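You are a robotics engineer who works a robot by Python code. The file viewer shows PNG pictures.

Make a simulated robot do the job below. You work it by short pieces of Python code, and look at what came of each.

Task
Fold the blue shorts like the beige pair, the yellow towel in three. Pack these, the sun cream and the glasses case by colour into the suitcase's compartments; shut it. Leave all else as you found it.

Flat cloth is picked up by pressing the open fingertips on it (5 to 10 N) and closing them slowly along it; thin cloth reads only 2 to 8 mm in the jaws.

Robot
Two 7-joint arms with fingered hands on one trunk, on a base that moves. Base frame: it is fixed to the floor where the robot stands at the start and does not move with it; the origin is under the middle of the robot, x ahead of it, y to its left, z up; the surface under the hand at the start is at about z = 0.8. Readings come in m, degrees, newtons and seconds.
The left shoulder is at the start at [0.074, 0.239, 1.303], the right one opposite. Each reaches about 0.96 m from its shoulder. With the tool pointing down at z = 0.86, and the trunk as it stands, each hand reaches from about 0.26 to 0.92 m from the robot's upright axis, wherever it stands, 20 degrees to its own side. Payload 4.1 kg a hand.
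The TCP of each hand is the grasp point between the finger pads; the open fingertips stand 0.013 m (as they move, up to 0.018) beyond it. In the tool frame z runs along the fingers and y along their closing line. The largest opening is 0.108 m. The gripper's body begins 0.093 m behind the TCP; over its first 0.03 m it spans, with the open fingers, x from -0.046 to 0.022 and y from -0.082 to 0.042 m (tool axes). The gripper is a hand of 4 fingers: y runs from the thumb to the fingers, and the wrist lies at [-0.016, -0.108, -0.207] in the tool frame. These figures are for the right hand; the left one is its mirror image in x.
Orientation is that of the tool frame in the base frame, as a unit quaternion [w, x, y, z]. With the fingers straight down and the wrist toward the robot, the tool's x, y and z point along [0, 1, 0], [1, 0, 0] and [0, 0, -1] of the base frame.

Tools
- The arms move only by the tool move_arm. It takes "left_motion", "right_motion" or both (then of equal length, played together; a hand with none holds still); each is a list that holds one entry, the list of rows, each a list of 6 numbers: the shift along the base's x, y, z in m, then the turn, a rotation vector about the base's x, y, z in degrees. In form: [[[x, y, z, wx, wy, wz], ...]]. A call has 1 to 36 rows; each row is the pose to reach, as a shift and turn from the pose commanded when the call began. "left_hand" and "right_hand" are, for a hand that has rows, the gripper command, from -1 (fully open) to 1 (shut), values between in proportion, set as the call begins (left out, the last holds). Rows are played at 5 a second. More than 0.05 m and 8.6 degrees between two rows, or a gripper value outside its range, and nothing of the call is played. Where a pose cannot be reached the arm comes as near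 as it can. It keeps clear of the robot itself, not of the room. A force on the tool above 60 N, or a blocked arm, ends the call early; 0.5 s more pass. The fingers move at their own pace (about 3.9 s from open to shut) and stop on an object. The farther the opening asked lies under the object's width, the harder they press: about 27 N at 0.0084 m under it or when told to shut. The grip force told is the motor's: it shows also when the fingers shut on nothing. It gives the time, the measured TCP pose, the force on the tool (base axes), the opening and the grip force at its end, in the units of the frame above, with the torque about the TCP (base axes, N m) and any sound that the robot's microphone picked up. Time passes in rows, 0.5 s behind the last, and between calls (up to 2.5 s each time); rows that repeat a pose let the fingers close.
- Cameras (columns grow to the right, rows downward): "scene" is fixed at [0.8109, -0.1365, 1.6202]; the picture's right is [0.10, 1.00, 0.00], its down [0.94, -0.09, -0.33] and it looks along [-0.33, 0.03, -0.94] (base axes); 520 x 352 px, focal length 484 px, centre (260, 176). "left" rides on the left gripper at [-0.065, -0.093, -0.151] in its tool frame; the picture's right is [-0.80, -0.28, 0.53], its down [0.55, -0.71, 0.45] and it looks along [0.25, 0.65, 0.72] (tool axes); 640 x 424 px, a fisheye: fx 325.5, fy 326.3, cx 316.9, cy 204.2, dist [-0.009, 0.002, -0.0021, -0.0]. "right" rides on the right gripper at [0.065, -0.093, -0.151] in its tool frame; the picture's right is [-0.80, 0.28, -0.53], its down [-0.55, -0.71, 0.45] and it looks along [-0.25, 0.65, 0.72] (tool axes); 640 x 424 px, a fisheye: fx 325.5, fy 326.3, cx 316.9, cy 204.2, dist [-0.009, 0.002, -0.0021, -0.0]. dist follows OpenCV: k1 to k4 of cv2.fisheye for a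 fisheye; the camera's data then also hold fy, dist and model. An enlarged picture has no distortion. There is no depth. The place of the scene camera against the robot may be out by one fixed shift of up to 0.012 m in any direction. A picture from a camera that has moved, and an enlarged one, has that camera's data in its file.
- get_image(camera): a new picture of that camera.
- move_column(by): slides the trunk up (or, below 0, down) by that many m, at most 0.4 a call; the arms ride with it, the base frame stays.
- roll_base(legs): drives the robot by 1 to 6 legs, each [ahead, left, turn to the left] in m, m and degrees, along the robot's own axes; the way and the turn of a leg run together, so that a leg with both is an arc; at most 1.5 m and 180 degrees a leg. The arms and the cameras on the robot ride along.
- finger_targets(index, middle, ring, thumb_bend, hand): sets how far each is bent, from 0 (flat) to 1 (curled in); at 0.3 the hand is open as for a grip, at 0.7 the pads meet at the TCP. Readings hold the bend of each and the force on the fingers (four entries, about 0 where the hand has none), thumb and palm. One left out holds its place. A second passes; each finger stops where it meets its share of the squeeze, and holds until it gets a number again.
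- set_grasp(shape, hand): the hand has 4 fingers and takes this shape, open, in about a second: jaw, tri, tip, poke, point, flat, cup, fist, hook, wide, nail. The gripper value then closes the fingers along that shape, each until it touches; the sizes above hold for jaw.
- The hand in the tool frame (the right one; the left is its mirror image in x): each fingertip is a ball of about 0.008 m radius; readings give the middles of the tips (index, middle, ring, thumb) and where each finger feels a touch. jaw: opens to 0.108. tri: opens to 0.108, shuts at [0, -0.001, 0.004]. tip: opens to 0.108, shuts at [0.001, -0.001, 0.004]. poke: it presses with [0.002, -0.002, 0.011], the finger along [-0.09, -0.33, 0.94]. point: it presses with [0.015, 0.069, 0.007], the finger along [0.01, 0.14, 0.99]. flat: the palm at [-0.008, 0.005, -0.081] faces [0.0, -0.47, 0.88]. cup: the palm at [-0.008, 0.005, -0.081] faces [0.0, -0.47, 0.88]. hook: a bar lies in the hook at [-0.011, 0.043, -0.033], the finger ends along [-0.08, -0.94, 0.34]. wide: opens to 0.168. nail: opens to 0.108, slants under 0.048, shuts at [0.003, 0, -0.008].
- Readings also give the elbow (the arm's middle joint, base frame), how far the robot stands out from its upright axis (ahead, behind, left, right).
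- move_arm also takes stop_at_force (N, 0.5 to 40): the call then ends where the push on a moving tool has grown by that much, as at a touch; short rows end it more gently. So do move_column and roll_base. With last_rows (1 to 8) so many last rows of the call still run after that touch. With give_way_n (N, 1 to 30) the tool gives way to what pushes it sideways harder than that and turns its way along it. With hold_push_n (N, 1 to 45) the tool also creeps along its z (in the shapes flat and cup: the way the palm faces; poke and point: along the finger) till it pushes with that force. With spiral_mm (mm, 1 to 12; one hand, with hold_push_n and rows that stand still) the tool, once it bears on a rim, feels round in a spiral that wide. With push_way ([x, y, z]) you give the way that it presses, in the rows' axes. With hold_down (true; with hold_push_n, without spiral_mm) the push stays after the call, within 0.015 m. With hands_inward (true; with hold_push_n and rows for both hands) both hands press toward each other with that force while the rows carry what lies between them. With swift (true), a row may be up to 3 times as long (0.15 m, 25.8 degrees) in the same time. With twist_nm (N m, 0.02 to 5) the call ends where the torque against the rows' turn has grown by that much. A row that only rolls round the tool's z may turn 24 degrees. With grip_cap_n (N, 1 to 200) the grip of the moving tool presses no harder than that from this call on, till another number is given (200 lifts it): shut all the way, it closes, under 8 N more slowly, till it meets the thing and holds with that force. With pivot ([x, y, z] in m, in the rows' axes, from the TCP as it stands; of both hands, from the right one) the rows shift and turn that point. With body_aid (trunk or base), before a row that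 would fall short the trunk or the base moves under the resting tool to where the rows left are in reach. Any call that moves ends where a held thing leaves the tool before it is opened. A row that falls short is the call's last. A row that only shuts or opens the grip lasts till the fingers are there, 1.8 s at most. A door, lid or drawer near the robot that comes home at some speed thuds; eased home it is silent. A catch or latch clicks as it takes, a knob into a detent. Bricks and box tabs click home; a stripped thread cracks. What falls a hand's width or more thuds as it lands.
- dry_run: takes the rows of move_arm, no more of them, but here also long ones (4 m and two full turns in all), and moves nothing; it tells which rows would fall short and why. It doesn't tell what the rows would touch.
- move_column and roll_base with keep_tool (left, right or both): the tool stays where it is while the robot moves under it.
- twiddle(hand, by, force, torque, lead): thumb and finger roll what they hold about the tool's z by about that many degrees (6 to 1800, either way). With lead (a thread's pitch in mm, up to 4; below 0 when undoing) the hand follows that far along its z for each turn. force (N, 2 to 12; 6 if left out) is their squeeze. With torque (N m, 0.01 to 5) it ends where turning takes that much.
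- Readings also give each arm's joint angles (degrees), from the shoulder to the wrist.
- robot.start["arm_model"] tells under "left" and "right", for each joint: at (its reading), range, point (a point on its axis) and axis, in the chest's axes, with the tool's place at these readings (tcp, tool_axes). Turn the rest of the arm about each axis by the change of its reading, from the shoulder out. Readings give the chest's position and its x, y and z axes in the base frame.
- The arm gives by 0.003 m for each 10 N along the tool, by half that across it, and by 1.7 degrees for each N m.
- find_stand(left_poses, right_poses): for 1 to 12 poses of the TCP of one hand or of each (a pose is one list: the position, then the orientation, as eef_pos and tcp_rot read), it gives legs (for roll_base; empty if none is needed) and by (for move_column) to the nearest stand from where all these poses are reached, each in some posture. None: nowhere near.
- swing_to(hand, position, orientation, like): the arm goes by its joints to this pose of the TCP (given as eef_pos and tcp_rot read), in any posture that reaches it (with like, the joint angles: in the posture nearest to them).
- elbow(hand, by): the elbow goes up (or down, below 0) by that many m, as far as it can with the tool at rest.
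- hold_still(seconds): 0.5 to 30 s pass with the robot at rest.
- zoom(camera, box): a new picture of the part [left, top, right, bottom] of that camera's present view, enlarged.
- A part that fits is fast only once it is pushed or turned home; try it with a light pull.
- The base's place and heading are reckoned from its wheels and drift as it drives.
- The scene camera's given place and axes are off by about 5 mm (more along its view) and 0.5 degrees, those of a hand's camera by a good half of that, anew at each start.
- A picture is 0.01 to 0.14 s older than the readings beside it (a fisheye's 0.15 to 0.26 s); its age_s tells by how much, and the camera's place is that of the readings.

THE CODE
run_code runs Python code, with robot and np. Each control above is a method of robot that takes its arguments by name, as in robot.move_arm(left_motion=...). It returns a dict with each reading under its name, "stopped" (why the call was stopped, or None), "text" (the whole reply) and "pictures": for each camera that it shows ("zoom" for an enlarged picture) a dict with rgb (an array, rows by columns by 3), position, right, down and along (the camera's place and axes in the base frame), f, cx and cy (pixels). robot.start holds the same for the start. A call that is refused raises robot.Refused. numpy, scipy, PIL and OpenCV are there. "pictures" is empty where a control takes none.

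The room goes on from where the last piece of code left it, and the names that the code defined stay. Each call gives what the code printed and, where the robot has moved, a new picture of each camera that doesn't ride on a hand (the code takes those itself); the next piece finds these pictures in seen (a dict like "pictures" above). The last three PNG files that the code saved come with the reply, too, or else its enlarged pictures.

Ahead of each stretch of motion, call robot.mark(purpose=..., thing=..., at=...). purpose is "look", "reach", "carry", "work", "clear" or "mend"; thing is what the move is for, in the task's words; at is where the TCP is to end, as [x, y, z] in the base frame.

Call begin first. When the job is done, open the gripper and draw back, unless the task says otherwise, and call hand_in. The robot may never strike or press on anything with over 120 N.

Request:
begin()

```text
The code runs in /workdir/runs/start0.
t: 0.0
left_eef_pos: [0.4644, 0.1467, 1.0014]
left_tcp_rot: [0.0, 0.708, 0.706, 0.001]
left_wrist_force: [0.0, 0.0, 0.0]
left_torque: [0.0, 0.0, 0.0]
left_opening: 0.1076
left_grasp_force: 0.0
left_shape: jaw
left_bend: [0.3, 0.3, 0.3, 0.3]
left_finger forces: [0.1, 0.1, 0.0, 0.1, 0.0, 0.0]
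left_fingertips: [[-0.0092, 0.0606, 0.0047], [0.0098, 0.0616, 0.0042], [0.0281, 0.0622, -0.0002], [0.0072, -0.0611, 0.0023]]
left_joint angles: [11.5, 1.5, -27.3, 139.2, -13.4, -115.1, 22.6]
left_elbow: [0.174, 0.231, 0.932]
right_eef_pos: [0.5087, -0.3678, 0.9239]
right_tcp_rot: [0.0, 0.707, 0.707, -0.001]
right_wrist_force: [0.0, 0.0, 0.0]
right_torque: [0.0, 0.0, 0.0]
right_opening: 0.1078
right_grasp_force: 0.0
right_shape: jaw
right_bend: [0.3, 0.3, 0.3, 0.3]
right_finger forces: [0.0, 0.1, 0.1, 0.1, 0.0, 0.0]
right_fingertips: [[0.0085, 0.061, 0.0041], [-0.0106, 0.0626, 0.0036], [-0.0283, 0.0622, 0.0], [-0.0078, -0.0614, 0.0024]]
right_joint angles: [-0.3, 35.9, -7.6, 128.8, 22.6, -83.6, 26.8]
right_elbow: [0.099, -0.461, 0.99]
trunk travel left (down, up): [-0.809, 0.131]
robot x, y, heading: [-0.0005, 0.0008, -0.1]
stands out: [0.59, 0.29, 0.31, 0.54]
chest position: [0.0031, -0.0015, 1.3022]
chest axes: [[1.0, 0.0, -0.0024], [0.0, 1.0, 0.0011], [0.0024, -0.0011, 1.0]]
at 0 s; pictures: scene
```

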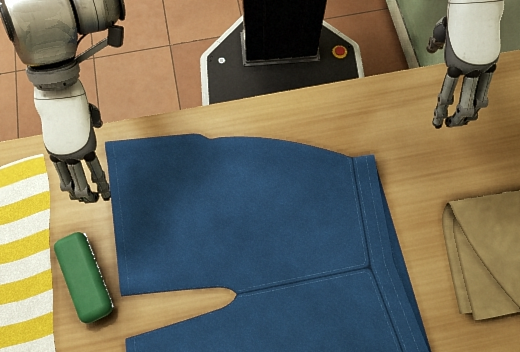

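```python
from PIL import Image
import json
print(robot.start.keys())
print(robot.start['arm_model'])
def save(p,name):
    Image.fromarray(np.asarray(p['rgb']).astype(np.uint8)).save(name)
P={}
for c in ['scene','left','right']:
    r=robot.get_image(camera=c)
    P[c]=r['pictures'][c]
    print(c,{k:v for k,v in P[c].items() if k!='rgb'})
    save(P[c],f'{c}0.png')
```

```text
dict_keys(['stopped', 'text', 't', 'left_eef_pos', 'left_tcp_rot', 'left_wrist_force', 'left_torque', 'left_opening', 'left_grasp_force', 'left_shape', 'left_bend', 'left_finger forces', 'left_fingertips', 'left_joint angles', 'left_elbow', 'right_eef_pos', 'right_tcp_rot', 'right_wrist_force', 'right_torque', 'right_opening', 'right_grasp_force', 'right_shape', 'right_bend', 'right_finger forces', 'right_fingertips', 'right_joint angles', 'right_elbow', 'trunk travel left (down, up)', 'robot x, y, heading', 'stands out', 'chest position', 'chest axes', 'pictures', 'arm_model'])
{'left': {'at': [11.45, 1.49, -27.32, 139.2, -13.36, -115.14, 22.55], 'range': [[-66.0, 170.0], [-23.0, 147.0], [-147.0, 147.0], [2.0, 144.0], [-164.0, 164.0], [-115.0, 115.0], [-172.0, 172.0]], 'point': [[0.0669, 0.1671, 0.0003], [0.0712, 0.2406, 0.0006], [0.0934, 0.2428, -0.1121], [0.172, 0.2319, -0.37], [0.2391, 0.1833, -0.2972], [0.3502, 0.1654, -0.0924], [0.3836, 0.1654, -0.1361]], 'axis': [[0.0007, -0.9557, -0.2944], [0.9796, -0.0585, 0.1921], [-0.1935, -0.0192, 0.9809], [-0.4972, -0.86, -0.1149], [-0.4062, 0.3478, -0.845], [-0.3066, -0.923, -0.2325], [-0.6067, 0.0013, 0.795]], 'slides': [False, False, False, False, False, False, False], 'tcp': [0.4597, 0.149, -0.2987], 'tool_axes': [[0.0019, 1.0, -0.0002], [1.0, -0.0019, 0.0061], [0.0061, -0.0002, -1.0]]}, 'right': {'at': [-0.3, 35.93, -7.56, 128.83, 22.62, -83.55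, 26.83], 'range': [[-66.0, 170.0], [-23.0, 147.0], [-147.0, 147.0], [2.0, 144.0], [-164.0, 164.0], [-115.0, 115.0], [-172.0, 172.0]], 'point': [[0.0669, -0.1642, 0.0006], [0.0668, -0.2378, 0.0007], [0.0664, -0.3053, -0.0922], [0.0969, -0.4595, -0.3116], [0.1982, -0.4243, -0.286], [0.3954, -0.3813, -0.1682], [0.4286, -0.3814, -0.212]], 'axis': [[-0.0007, -0.955, 0.2966], [-1.0, 0.0016, 0.0027], [-0.0031, -0.5876, -0.8091], [0.1319, -0.8023, 0.5822], [0.7741, 0.4502, 0.445], [0.3599, -0.8913, 0.2757], [0.6044, -0.0024, -0.7967]], 'slides': [False, False, False, False, False, False, False], 'tcp': [0.5043, -0.3658, -0.3748], 'tool_axes': [[-0.0004, 1.0, -0.0033], [1.0, 0.0004, 0.0033], [0.0033, -0.0033, -1.0]]}}
scene {'position': array([ 0.8109, -0.1365,  1.6202]), 'right': array([0.0951, 0.9955, 0.    ]), 'down': array([ 0.9389, -0.0897, -0.3322]), 'along': array([-0.3307,  0.0316, -0.9432]), 'f': 483.6, 'cx': 260.0, 'cy': 176.0, 'age_s': 0.085}
left {'position': array([0.3697, 0.0814, 1.1512]), 'right': array([-0.2835, -0.7962, -0.5345]), 'down': array([-0.7041,  0.5512, -0.4475]), 'along': array([ 0.651 ,  0.2495, -0.7169]), 'f': 325.5, 'cx': 316.9, 'cy': 204.2, 'fy': 326.3, 'dist': array([-0.009 ,  0.002 , -0.0021, -0.    ]), 'model': 'fisheye', 'age_s': 0.18}
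right {'position': array([ 0.417 , -0.3021,  1.077 ]), 'right': array([ 0.2841, -0.7974,  0.5324]), 'down': array([-0.7061, -0.5496, -0.4463]), 'along': array([ 0.6486, -0.2492, -0.7192]), 'f': 325.5, 'cx': 316.9, 'cy': 204.2, 'fy': 326.3, 'dist': array([-0.009 ,  0.002 , -0.0021, -0.    ]), 'model': 'fisheye', 'age_s': 0.223}
at 0 s; pictures: scene0.png, left0.png, right0.png
```

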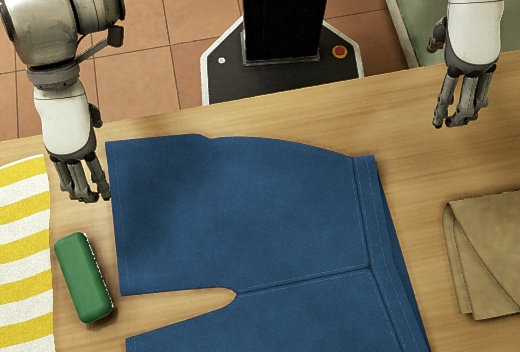

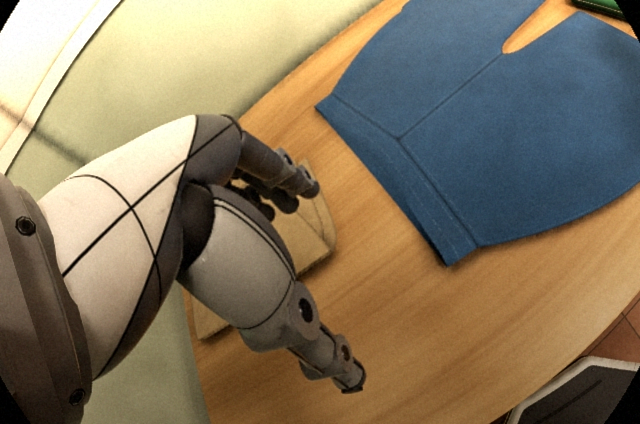

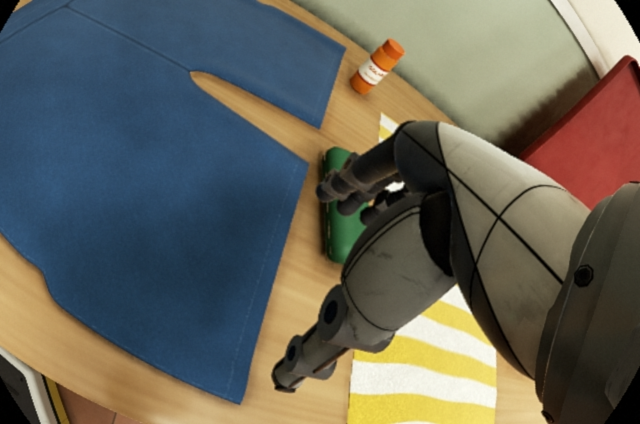

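```python
import cv2
from scipy.spatial.transform import Rotation as Rot
def proj(p,X):
    X=np.asarray(X,float)
    d=X-p['position']
    x=d@p['right'];y=d@p['down'];z=d@p['along']
    if p.get('model')=='fisheye':
        r=np.hypot(x,y); th=np.arctan2(r,z); k=p['dist']
        thd=th*(1+k[0]*th**2+k[1]*th**4+k[2]*th**6+k[3]*th**8)
        s=thd/np.maximum(r,1e-9)
        u=p['cx']+p['f']*x*s; v=p['cy']+p['fy']*y*s
        bad=th>1.35
    else:
        u=p['cx']+p['f']*x/z; v=p['cy']+p['f']*y/z
        bad=z<=0
    u=np.where(bad,-1e4,u); v=np.where(bad,-1e4,v)
    return np.stack([u,v],-1)
def ray(p,u,v):
    if p.get('model')=='fisheye':
        a=(u-p['cx'])/p['f']; b=(v-p['cy'])/p['fy']; thd=np.hypot(a,b); th=thd; k=p['dist']
        for i in range(10):
            th=thd/(1+k[0]*th**2+k[1]*th**4+k[2]*th**6+k[3]*th**8)
        s=np.sin(th)/max(thd,1e-9)
        d=a*s*p['right']+b*s*p['down']+np.cos(th)*p['along']
    else:
        d=(u-p['cx'])/p['f']*p['right']+(v-p['cy'])/p['f']*p['down']+p['along']
    return d/np.linalg.norm(d)
def onz(p,u,v,z=0.8):
    d=ray(p,u,v); t=(z-p['position'][2])/d[2]
    return p['position']+t*d
def tri(obs):
    A=np.zeros((3,3));b=np.zeros(3)
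    for p,u,v in obs:
        d=ray(p,u,v);M=np.eye(3)-np.outer(d,d);A+=M;b+=M@p['position']
    X=np.linalg.solve(A,b)
    res=[np.linalg.norm(np.cross(X-p['position'],ray(p,u,v))) for p,u,v in obs]
    return X,np.round(res,4)
def ortho(p,xr=(0.2,1.2),yr=(-1.0,0.7),z=0.8,res=0.002,grid=0.1):
    # picture: up=+x, left=+y
    xs=np.arange(xr[1],xr[0],-res); ys=np.arange(yr[1],yr[0],-res)
    Y,X=np.meshgrid(ys,xs)
    uv=proj(p,np.stack([X,Y,np.full_like(X,z)],-1)).astype(np.float32)
    im=cv2.remap(np.ascontiguousarray(p['rgb']).astype(np.uint8),uv[...,0],uv[...,1],cv2.INTER_CUBIC)
    if grid:
        ov=im.copy()
        for x in np.arange(np.ceil(xr[0]/grid)*grid,xr[1]+1e-6,grid):
            r=int(round((xr[1]-x)/res)); cv2.line(ov,(0,r),(im.shape[1],r),(255,255,255),1)
        for y in np.arange(np.ceil(yr[0]/grid)*grid,yr[1]+1e-6,grid):
            c=int(round((yr[1]-y)/res)); cv2.line(ov,(c,0),(c,im.shape[0]),(255,255,255),1)
        im=cv2.addWeighted(im,0.7,ov,0.3,0)
        for x in np.arange(np.ceil(xr[0]/grid)*grid,xr[1]+1e-6,grid):
            r=int(round((xr[1]-x)/res)); cv2.putText(im,f'{x:.2f}',(2,r-2),0,0.4,(255,0,255),1)
        for y in np.arange(np.ceil(yr[0]/grid)*grid,yr[1]+1e-6,grid):
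            c=int(round((yr[1]-y)/res)); cv2.putText(im,f'{y:.2f}',(c+2,12),0,0.4,(255,0,255),1)
    return im
for c in P:
    Image.fromarray(ortho(P[c],xr=(0.1,1.4),yr=(-1.2,0.9))).save(f'o_{c}.png')
```

```text
at 0 s; pictures: o_scene.png, o_left.png, o_right.png
```

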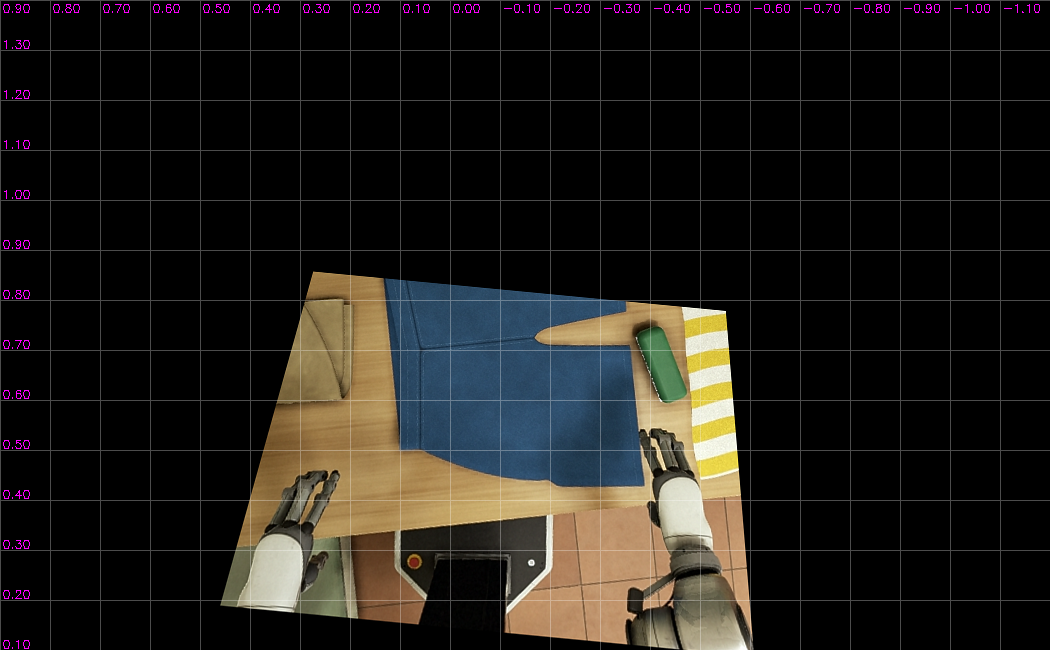

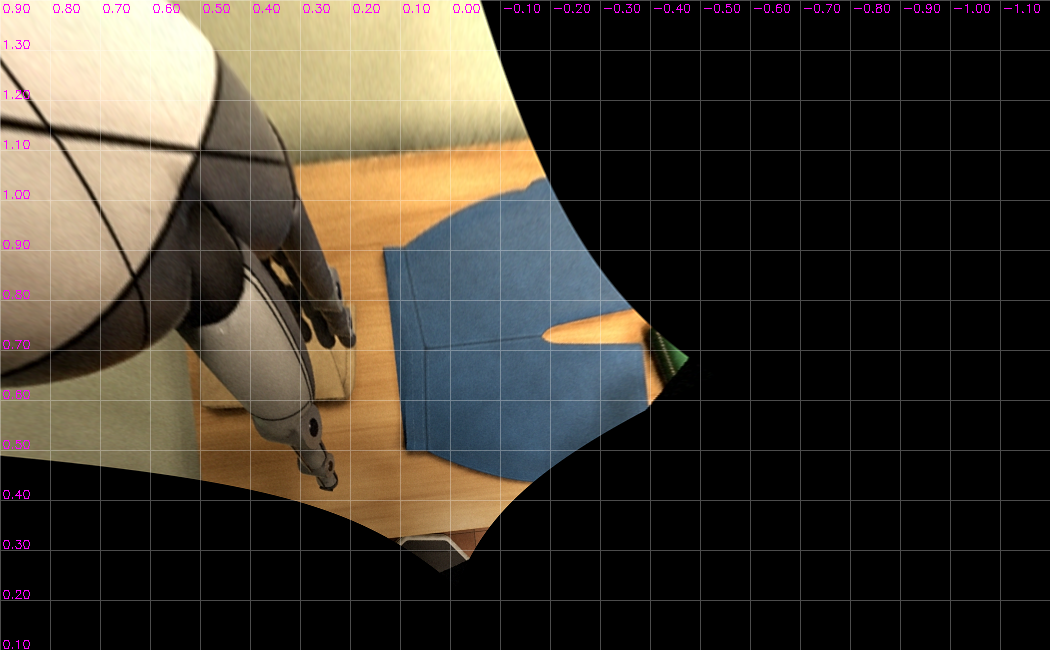

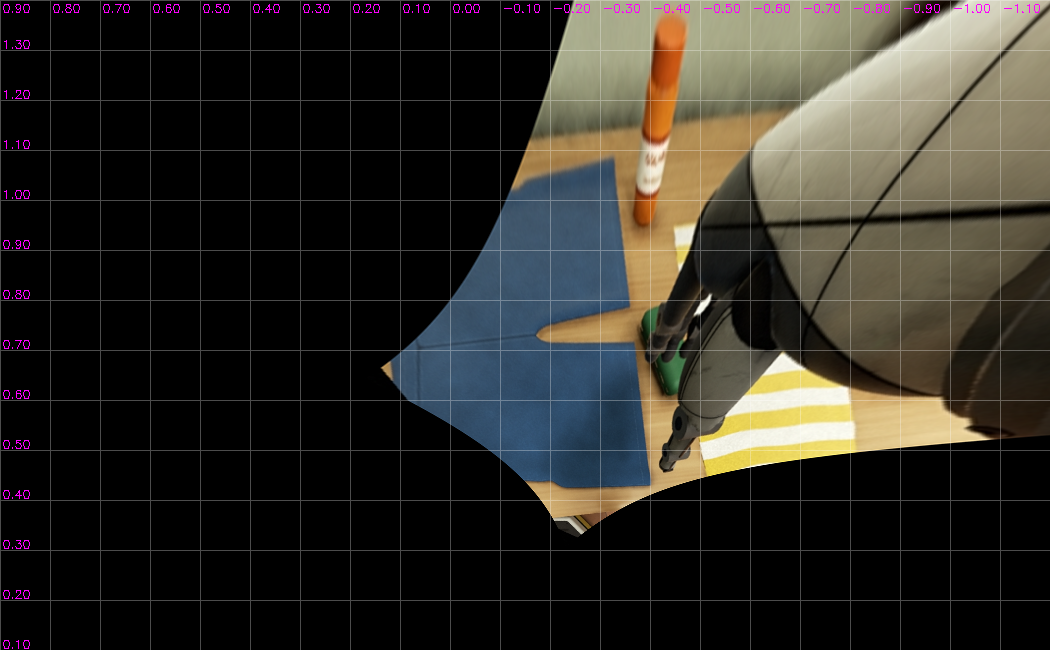

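```python
z1=robot.zoom(camera='scene',box=[400,170,520,340])['pictures']['zoom']; save(z1,'z1.png')
z2=robot.zoom(camera='left',box=[170,130,370,360])['pictures']['zoom']; save(z2,'z2.png')
z3=robot.zoom(camera='right',box=[320,0,640,260])['pictures']['zoom']; save(z3,'z3.png')
print({k:v for k,v in z1.items() if k!='rgb'},z1['rgb'].shape)
```

```text
{'position': array([ 0.8109, -0.1365,  1.6202]), 'right': array([0.0951, 0.9955, 0.    ]), 'down': array([ 0.9389, -0.0897, -0.3322]), 'along': array([-0.3307,  0.0316, -0.9432]), 'f': 1001.2, 'cx': -18.4, 'cy': 12.4, 'age_s': 0.085} (352, 520, 3)
at 0 s; pictures: z1.png, z2.png, z3.png
```

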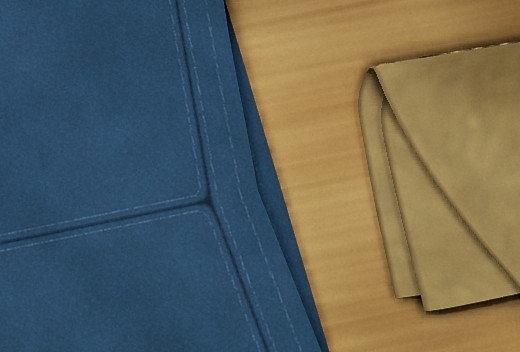

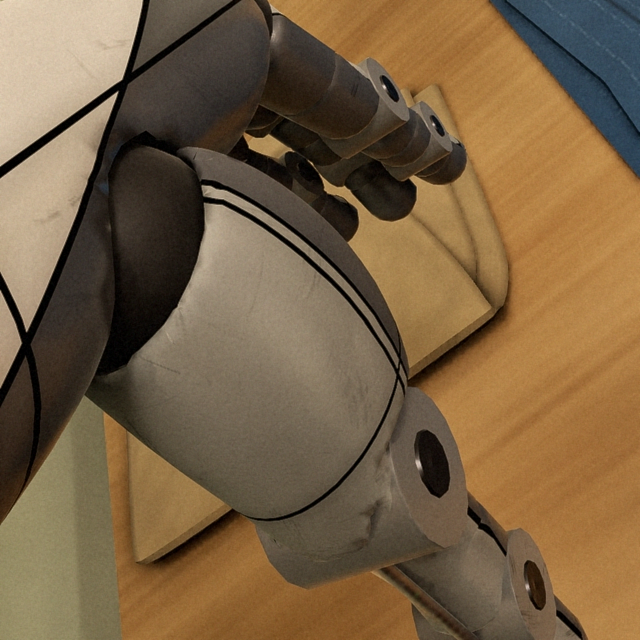

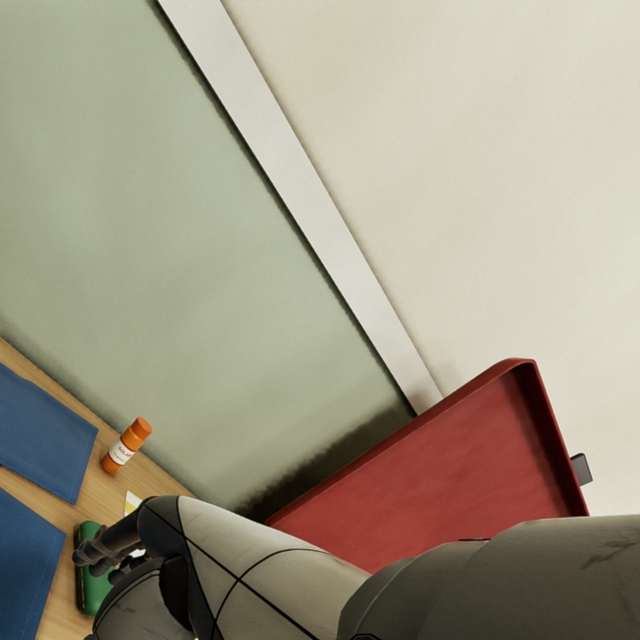

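```python
S=P['scene'];L=P['left'];R_=P['right']
for uv in [(385,0),(408,68),(397,0),(418,66)]:
    print('baseboard',uv,onz(S,*uv,z=0).round(3),onz(S,*uv,z=0.08).round(3))
for uv in [(0,141),(260,100),(440,64),(520,50)]:
    print('edge',onz(S,*uv).round(3))
for uv in [(208,420),(195,340),(185,290),(240,117),(310,55),(380,2)]:
    print('table/wall L',uv,onz(L,*uv).round(3))
print('tri crotch',tri([(S,236,294),(L,503,52),(R_,190,71)]))
print('tri waist near',tri([(S,374,155),(L,447,266)]))
print('tri hem near',tri([(S,106,142),(R_,241,404)]))
print('tri hem inner',tri([(S,121,295),(R_,309,161),(L,579,12)]))
print('tri fly',tri([(S,369,266),(L,400,139),(R_,69,5)]))
z=robot.zoom(camera='scene',box=[180,0,440,130])['pictures']['zoom']; save(z,'z1.png')
z=robot.zoom(camera='left',box=[0,0,330,424])['pictures']['zoom']; save(z,'z2.png')
z=robot.zoom(camera='left',box=[440,280,640,424])['pictures']['zoom']; save(z,'z3.png')
```

```text
baseboard (385, 0) [-0.466  0.497  0.   ] [-0.402  0.466  0.08 ]
baseboard (408, 68) [-0.142  0.528  0.   ] [-0.095  0.495  0.08 ]
baseboard (397, 0) [-0.461  0.546  0.   ] [-0.398  0.512  0.08 ]
baseboard (418, 66) [-0.147  0.568  0.   ] [-0.1    0.533  0.08 ]
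edge [ 0.41 -0.58  0.8 ]
edge [ 0.371 -0.094  0.8  ]
edge [0.325 0.264 0.8  ]
edge [0.309 0.429 0.8  ]
table/wall L (208, 420) [0.447 0.502 0.8  ]
table/wall L (195, 340) [0.591 0.503 0.8  ]
table/wall L (185, 290) [0.701 0.519 0.8  ]
table/wall L (240, 117) [1.071 0.305 0.8  ]
table/wall L (310, 55) [1.099 0.078 0.8  ]
table/wall L (380, 2) [ 1.122 -0.147  0.8  ]
tri crotch (array([ 0.7236997 , -0.17366512,  0.80721615]), array([0.0063, 0.0056, 0.0009]))
tri waist near (array([0.50197108, 0.09449337, 0.80332785]), array([0.0068, 0.0068]))
tri hem near (array([ 0.43147848, -0.39110482,  0.80700672]), array([0.0076, 0.0076]))
tri hem inner (array([ 0.70605312, -0.36205939,  0.80873763]), array([0.0075, 0.0035, 0.0071]))
tri fly (array([0.70125633, 0.05159514, 0.80531768]), array([0.0058, 0.0061, 0.0029]))
at 0 s; pictures: z1.png, z2.png, z3.png
```

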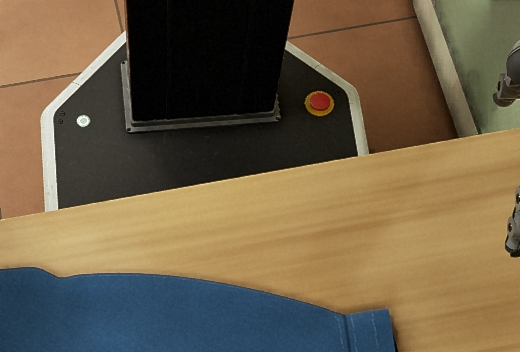

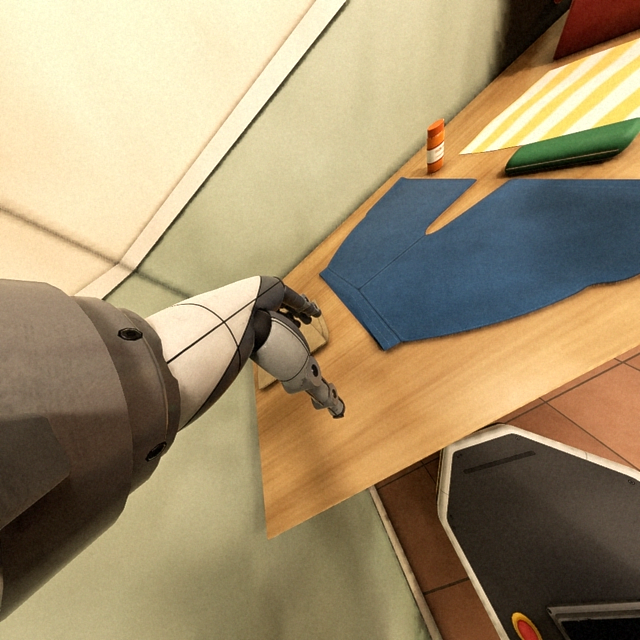

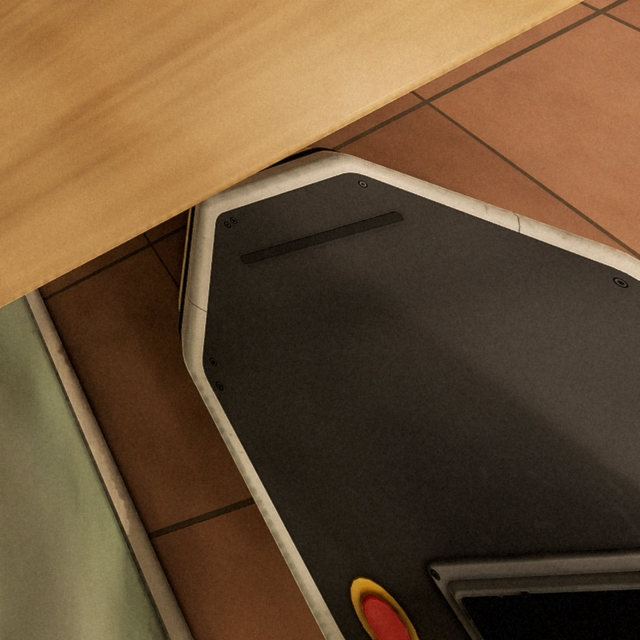

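```python
zl=robot.zoom(camera='left',box=[0,0,640,424])['pictures']['zoom']; save(zl,'z1.png')
zr=robot.zoom(camera='right',box=[0,0,640,424])['pictures']['zoom']; save(zr,'z2.png')
zr2=robot.zoom(camera='right',box=[330,200,640,424])['pictures']['zoom']; save(zr2,'z3.png')
for z in (zl,zr,zr2): print({k:v for k,v in z.items() if k!='rgb'})
```

```text
{'position': array([0.3697, 0.0814, 1.1512]), 'right': array([-0.2835, -0.7962, -0.5345]), 'down': array([-0.7041,  0.5512, -0.4475]), 'along': array([ 0.651 ,  0.2495, -0.7169]), 'f': 149.2, 'cx': 319.8, 'cy': 319.8, 'age_s': 0.18}
{'position': array([ 0.417 , -0.3021,  1.077 ]), 'right': array([ 0.2841, -0.7974,  0.5324]), 'down': array([-0.7061, -0.5496, -0.4463]), 'along': array([ 0.6486, -0.2492, -0.7192]), 'f': 149.2, 'cx': 319.8, 'cy': 319.8, 'age_s': 0.223}
{'position': array([ 0.417 , -0.3021,  1.077 ]), 'right': array([ 0.2841, -0.7974,  0.5324]), 'down': array([-0.7061, -0.5496, -0.4463]), 'along': array([ 0.6486, -0.2492, -0.7192]), 'f': 295.7, 'cx': 5.8, 'cy': 5.8, 'age_s': 0.223}
at 0 s; pictures: z1.png, z2.png, z3.png
```

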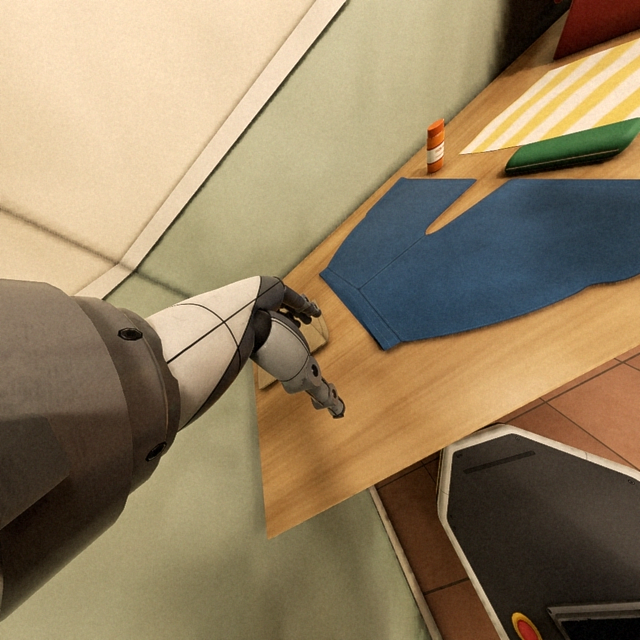

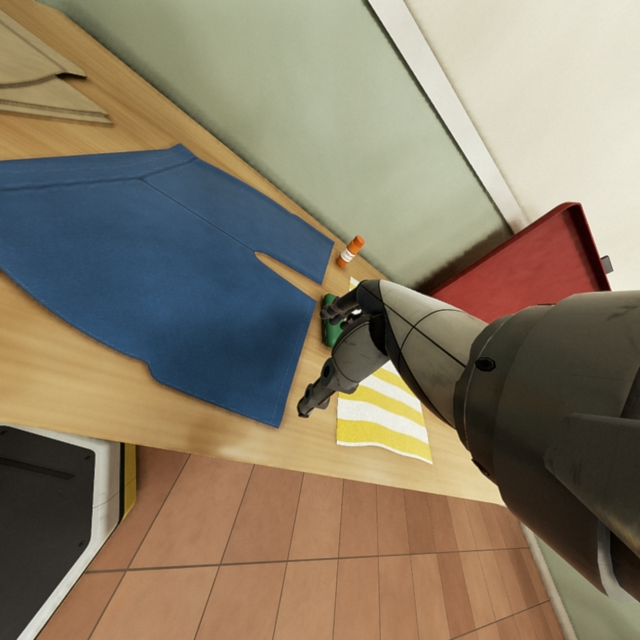

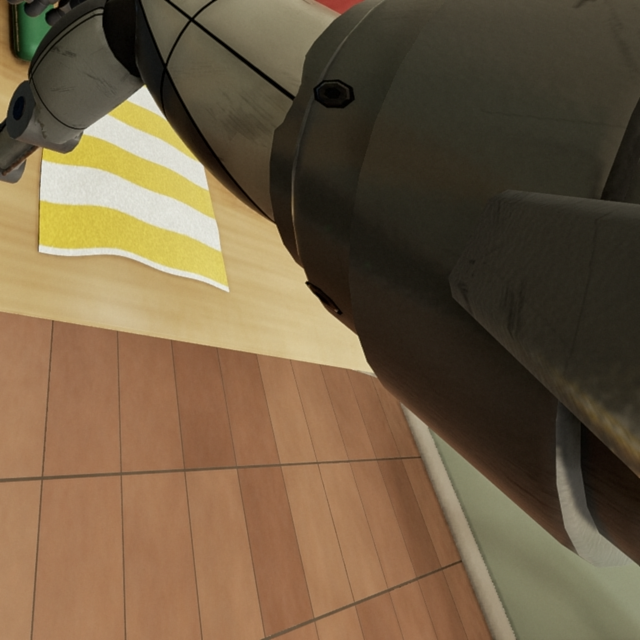

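```python
a=ortho(zl,xr=(0.1,1.4),yr=(-1.7,0.7),res=0.002); b=ortho(zr,xr=(0.1,1.4),yr=(-1.7,0.7),res=0.002)
Image.fromarray(a).save('z1.png');Image.fromarray(b).save('z2.png')
z=robot.zoom(camera='right',box=[0,0,90,70])['pictures']['zoom']; save(z,'z3.png')
for uv in [(402,397),(462,562)]:
    print(onz(zr2,*uv,z=0))
print(onz(zr2,375,374))
```

```text
[ 0.58879117 -3.99519324  0.        ]
[ 0.06460714 -3.97321936  0.        ]
[ 0.47333358 -1.1778543   0.8       ]
at 0 s; pictures: z1.png, z2.png, z3.png
```

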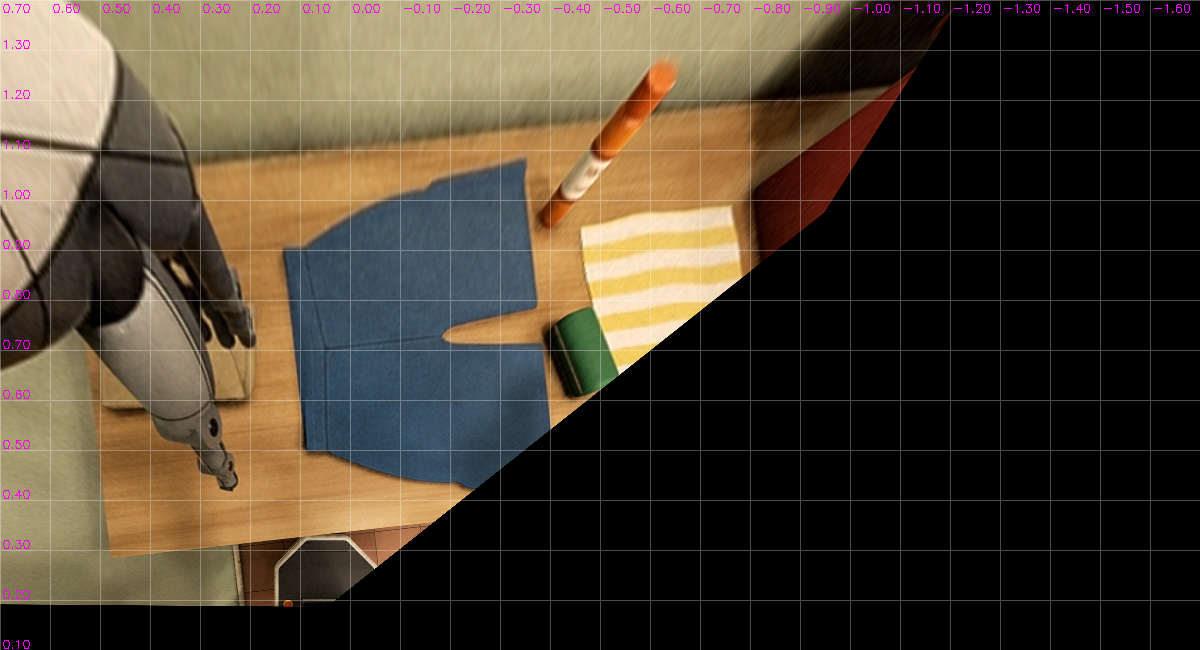

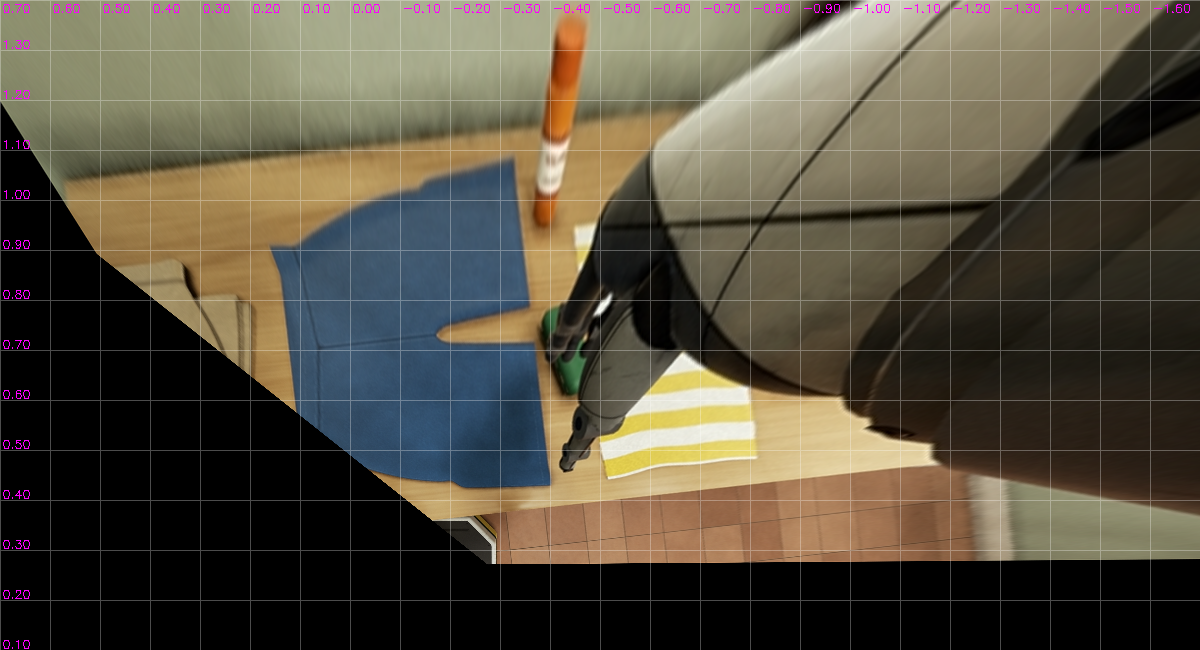

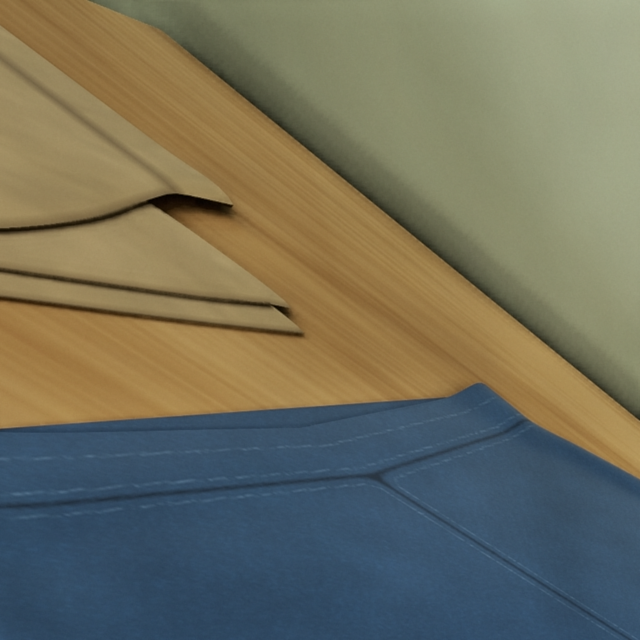

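```python
from scipy.optimize import least_squares
AM=robot.start['arm_model']
def fk(hand,q):
    m=AM[hand]; Rm=np.eye(3); t=np.zeros(3); pts=[]
    for i in range(7):
        a=np.array(m['axis'][i]);a=a/np.linalg.norm(a);p=np.array(m['point'][i])
        pts.append(Rm@p+t)
        Ri=Rot.from_rotvec(a*np.radians(q[i]-m['at'][i])).as_matrix()
        t=Rm@(p-Ri@p)+t; Rm=Rm@Ri
    return Rm@np.array(m['tcp'])+t, Rm@np.array(m['tool_axes']).T, np.array(pts)
def Rz(d): return Rot.from_euler('z',d,degrees=True).as_matrix()
def Ry(d): return Rot.from_euler('y',d,degrees=True).as_matrix()
def Rx(d): return Rot.from_euler('x',d,degrees=True).as_matrix()
R0=np.array([[0,1,0],[1,0,0],[0,0,-1.]]).T
AL=5.7
RT=Rz(AL)
def W(u,v,z): return RT@np.array([u,v,z])
def T(X): return RT.T@np.asarray(X,float)
def ori(yaw=0,pitch=0,roll=0):
    # table frame; pitch>0: fingers point forward; roll>0: fingers point to the left (before yaw)
    return Rz(yaw)@Rx(roll)@Ry(-pitch)@R0
def ik(hand,pos,Rm,stand=(0,0,0,1.302),q0=None):
    # pos,Rm in table frame; stand=(u,v,heading,chest z) in table frame
    Rb=Rz(stand[2]); p=Rb.T@(np.array(pos)-np.array([stand[0],stand[1],stand[3]])); Rd=Rb.T@Rm
    m=AM[hand]; lo,hi=np.array(m['range']).T
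    if q0 is None: q0=np.array(AM['right']['at'])*np.array([1,1,1,1,1,1,1])
    q0=np.clip(q0,lo+1,hi-1)
    def f(q):
        x,Rr,_=fk(hand,q)
        return np.r_[(x-p)*1000,Rot.from_matrix(Rr@Rd.T).as_rotvec()*200,(q-q0)*0.003]
    s=least_squares(f,q0,bounds=(lo+0.5,hi-0.5),max_nfev=60)
    x,Rr,pts=fk(hand,s.x)
    return s.x,np.linalg.norm(x-p),np.degrees(np.linalg.norm(Rot.from_matrix(Rr@Rd.T).as_rotvec())),(Rb@pts.T).T+np.array([stand[0],stand[1],stand[3]])
def orthoT(p,ur=(0.3,1.15),vr=(-0.9,0.5),z=0.803,res=0.0015,grid=0.1):
    q=dict(p)
    for k in ['position','right','down','along']: q[k]=RT.T@p[k]
    return ortho(q,ur,vr,z,res,grid)
np.set_printoptions(precision=3,suppress=True,linewidth=150)
print('column foot',onz(S,283,62,z=0.3),onz(S,283,62,z=0.35))
for name,(p,uv) in dict(waist_far_L=(L,(315,106)),hem_far=(R_,(346,47)),hem_far_in=(R_,(320,128)),hem_near_in=(R_,(309,161)),hem_near=(R_,(241,404)),waist_near=(L,(447,266)),crotch=(R_,(190,71)),crotchL=(L,(503,52)),fly=(L,(400,139)),cream=(R_,(361,88))).items():
    print(name,T(onz(p,*uv,z=0.803)))
d=ray(R_,632,57);
for u in [1.0,1.05,1.1]:
    dd=T(d);o=T(R_['position']);print('lid corner',o+dd*(u-o[0])/dd[0])
for su in [0.1,0.15,0.2]:
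  for zc in [1.3,1.25]:
    st=(su,-0.2,0,zc)
    out=[]
    for hand,pos in [('right',(1.02,-0.38,0.81)),('right',(0.41,-0.38,0.82)),('left',(0.9,0.02,0.81)),('left',(0.52,0.02,0.82))]:
        q,e,a,pts=ik(hand,pos,ori(),st,q0=np.array(AM[hand]['at']))
        out.append((round(e,3),round(a,1),pts[3].round(2).tolist()))
    print(st,out)
Image.fromarray(orthoT(S)).save('z1.png');Image.fromarray(orthoT(zl)).save('z2.png');Image.fromarray(orthoT(zr)).save('z3.png')
```

```text
column foot [-0.025  0.016  0.3  ] [0.007 0.01  0.35 ]
waist_far_L [0.906 0.042 0.803]
hem_far [ 1.043 -0.432  0.803]
hem_far_in [ 0.747 -0.435  0.803]
hem_near_in [ 0.677 -0.435  0.803]
hem_near [ 0.389 -0.441  0.803]
waist_near [0.506 0.038 0.803]
crotch [ 0.707 -0.244  0.803]
crotchL [ 0.705 -0.254  0.803]
fly [ 0.699 -0.023  0.803]
cream [ 0.922 -0.486  0.803]
lid corner [ 1.    -0.865  1.288]
lid corner [ 1.05  -0.907  1.305]
lid corner [ 1.1   -0.95   1.322]
(0.1, -0.2, 0, 1.3) [(np.float64(0.04), np.float64(6.9), [0.54, -0.41, 1.16]), (np.float64(0.0), np.float64(0.0), [-0.0, -0.53, 0.96]), (np.float64(0.0), np.float64(0.0), [0.45, 0.07, 1.04]), (np.float64(0.0), np.float64(0.0), [0.1, 0.09, 0.93])]
(0.1, -0.2, 0, 1.25) [(np.float64(0.025), np.float64(5.1), [0.55, -0.41, 1.13]), (np.float64(0.0), np.float64(0.0), [0.02, -0.53, 0.91]), (np.float64(0.0), np.float64(0.0), [0.46, 0.07, 0.99]), (np.float64(0.0), np.float64(0.0), [0.12, 0.09, 0.87])]
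(0.15, -0.2, 0, 1.3) [(np.float64(0.007), np.float64(1.3), [0.59, -0.41, 1.16]), (np.float64(0.0), np.float64(0.0), [-0.01, -0.52, 1.0]), (np.float64(0.0), np.float64(0.0), [0.46, 0.08, 1.0]), (np.float64(0.0), np.float64(0.0), [0.11, 0.16, 0.95])]
(0.15, -0.2, 0, 1.25) [(np.float64(0.0), np.float64(0.0), [0.58, -0.42, 1.09]), (np.float64(0.008), np.float64(1.7), [0.0, -0.52, 0.94]), (np.float64(0.0), np.float64(0.0), [0.46, 0.08, 0.95]), (np.float64(0.0), np.float64(0.0), [0.12, 0.13, 0.89])]
(0.2, -0.2, 0, 1.3) [(np.float64(0.0), np.float64(0.0), [0.59, -0.48, 1.08]), (np.float64(0.0), np.float64(0.0), [0.0, -0.55, 1.04]), (np.float64(0.0), np.float64(0.0), [0.46, 0.08, 0.97]), (np.float64(0.0), np.float64(0.0), [0.13, 0.21, 0.98])]
(0.2, -0.2, 0, 1.25) [(np.float64(0.0), np.float64(0.0), [0.59, -0.49, 1.03]), (np.float64(0.009), np.float64(2.4), [0.04, -0.6, 0.98]), (np.float64(0.0), np.float64(0.0), [0.47, 0.08, 0.92]), (np.float64(0.003), np.float64(0.5), [0.1, 0.02, 0.9])]
at 0 s; pictures: z1.png, z2.png, z3.png
```

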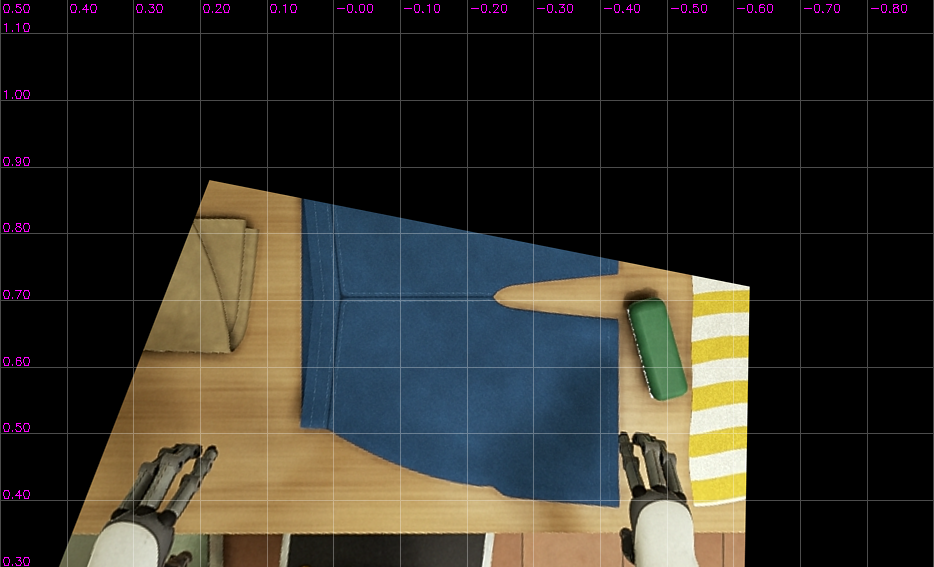

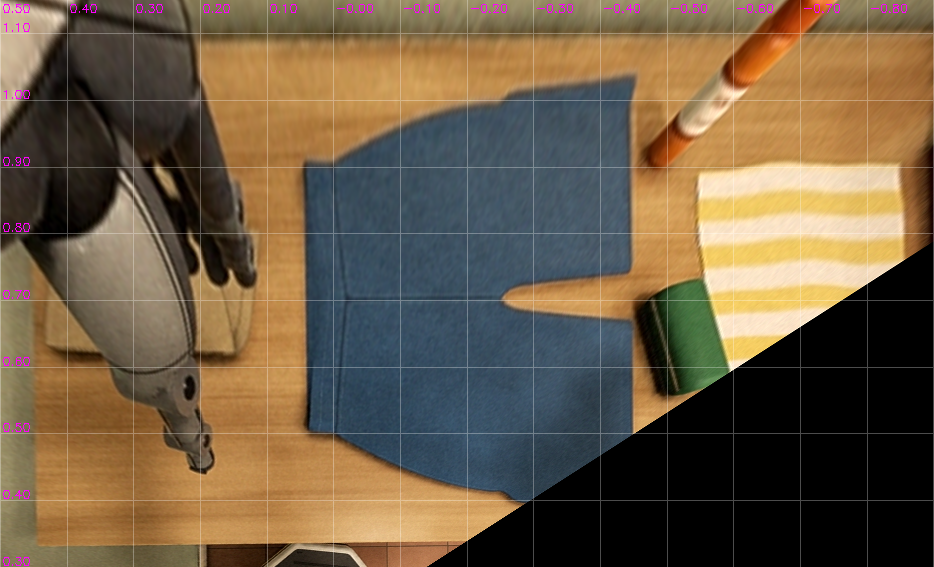

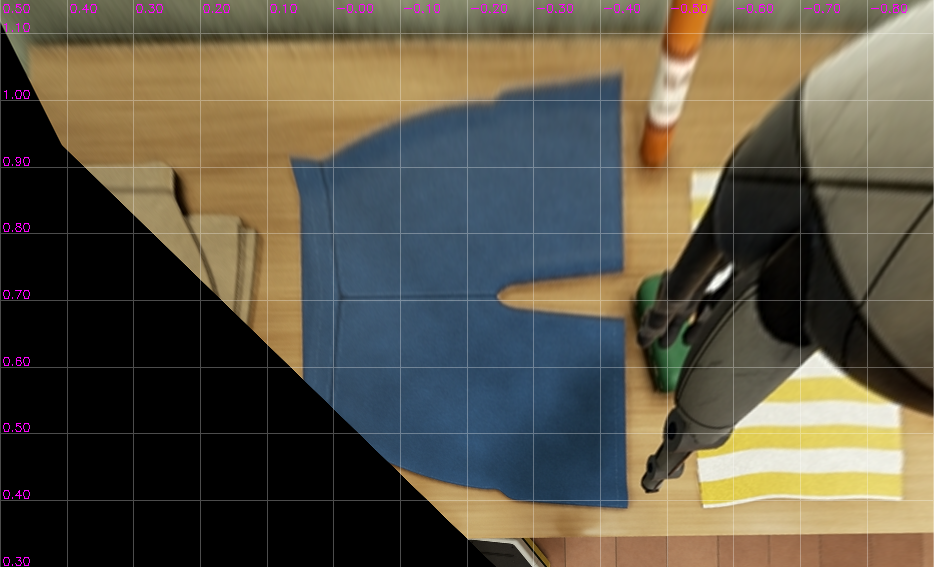

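```python
ST={'r':robot.start}
def q2R(q): return Rot.from_quat([q[1],q[2],q[3],q[0]]).as_matrix()
def R2q(Rm):
    q=Rot.from_matrix(Rm).as_quat(); return [float(q[3]),float(q[0]),float(q[1]),float(q[2])]
def pose(h):
    r=ST['r']; return T(r[h+'_eef_pos']), RT.T@q2R(r[h+'_tcp_rot'])
def ypr(Rm):
    e=Rot.from_matrix(Rm@R0.T).as_euler('ZXY',degrees=True); return np.array([e[0],-e[2],e[1]])
def stand():
    r=ST['r']; x,y,h=r['robot x, y, heading']; p=T([x,y,0]); return (p[0],p[1],h-AL,r['chest position'][2])
def rep(r,hands=('left','right')):
    ST['r']=r
    print('t',r['t'],'stopped',r['stopped'],'stand',np.array(stand()))
    for h in hands:
        p,Rm=pose(h)
        print(' ',h,'pos',p.round(4),'ypr',ypr(Rm).round(1),'F',T(r[h+'_wrist_force']).round(1),'open',r[h+'_opening'],'grip',r[h+'_grasp_force'],'ff',r[h+'_finger forces'],'elbow',T(r[h+'_elbow']))
    for line in r['text'].split('\n'):
        if not (line.startswith(('left_','right_','t:','trunk travel','robot x','stands out','chest '))): print('  |',line)
    return r
def roll_to(u,v,head=0,**kw):
    s=stand(); d=Rz(-s[2]-(head-s[2])/2)@np.array([u-s[0],v-s[1],0]); th=np.radians(head-s[2])
    k=1 if abs(th)<1e-6 else (th/2)/np.sin(th/2)
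    return rep(robot.roll_base(legs=[[float(d[0]*k),float(d[1]*k),float(head-s[2])]],**kw))
def wide(c,box=[0,0,640,424]): return robot.zoom(camera=c,box=box)['pictures']['zoom']
def cam(c): return robot.get_image(camera=c)['pictures'][c]
robot.mark(purpose='reach',thing='blue shorts',at=W(0.985,-0.385,0.82).tolist())
r=roll_to(0.16,-0.19,0)
print(r['text'])
zl=wide('left');zr=wide('right');save(zl,'z1.png');save(zr,'z2.png')
```

```text
t 2.5 stopped None stand [ 0.161 -0.193 -0.8    1.302]
  left pos [ 0.626 -0.05   1.002] ypr [-0.6  0.   0.2] F [ 0.6  0.4 -1.2] open 0.1076 grip 0.0 ff [0.1, 0.0, 0.0, 0.0, 0.1, 0.1] elbow [0.337 0.037 0.932]
  right pos [ 0.666 -0.565  0.924] ypr [-0.5 -0.2  0. ] F [-0.9  1.   1.9] open 0.1078 grip 0.0 ff [0.0, 0.1, 0.0, 0.1, 0.1, 0.1] elbow [ 0.256 -0.654  0.99 ]
t: 2.5
left_eef_pos: [0.6281, 0.0127, 1.0016]
left_tcp_rot: [-0.001, 0.675, 0.738, 0.001]
left_wrist_force: [0.6, 0.5, -1.2]
left_torque: [-0.08, 0.04, 0.06]
left_opening: 0.1076
left_grasp_force: 0.0
left_shape: jaw
left_bend: [0.3, 0.3, 0.3, 0.3]
left_finger forces: [0.1, 0.0, 0.0, 0.0, 0.1, 0.1]
left_fingertips: [[-0.0092, 0.0606, 0.0047], [0.0098, 0.0616, 0.0042], [0.0281, 0.0622, -0.0002], [0.0072, -0.0611, 0.0023]]
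left_joint angles: [11.5, 1.5, -27.3, 139.2, -13.3, -115.2, 22.5]
left_elbow: [0.332, 0.07, 0.932]
right_eef_pos: [0.7187, -0.4957, 0.9241]
right_tcp_rot: [-0.001, 0.674, 0.738, -0.001]
right_wrist_force: [-1.0, 0.9, 1.9]
right_torque: [0.01, 0.02, -0.02]
right_opening: 0.1078
right_grasp_force: 0.0
right_shape: jaw
right_bend: [0.3, 0.3, 0.3, 0.3]
right_finger forces: [0.0, 0.1, 0.0, 0.1, 0.1, 0.1]
right_fingertips: [[0.0085, 0.061, 0.0041], [-0.0106, 0.0626, 0.0036], [-0.0283, 0.0622, 0.0], [-0.0078, -0.0614, 0.0024]]
right_joint angles: [-0.3, 35.9, -7.6, 128.8, 22.7, -83.6, 26.9]
right_elbow: [0.32, -0.625, 0.99]
trunk travel left (down, up): [-0.809, 0.131]
robot x, y, heading: [0.1796, -0.1762, 4.9]
stands out: [0.59, 0.29, 0.31, 0.54]
chest position: [0.1819, -0.1767, 1.3022]
chest axes: [[0.9959, 0.0905, -0.0021], [-0.0905, 0.9959, 0.0009], [0.0022, -0.0007, 1.0]]
at 2 s; pictures: scene, z1.png, z2.png
```

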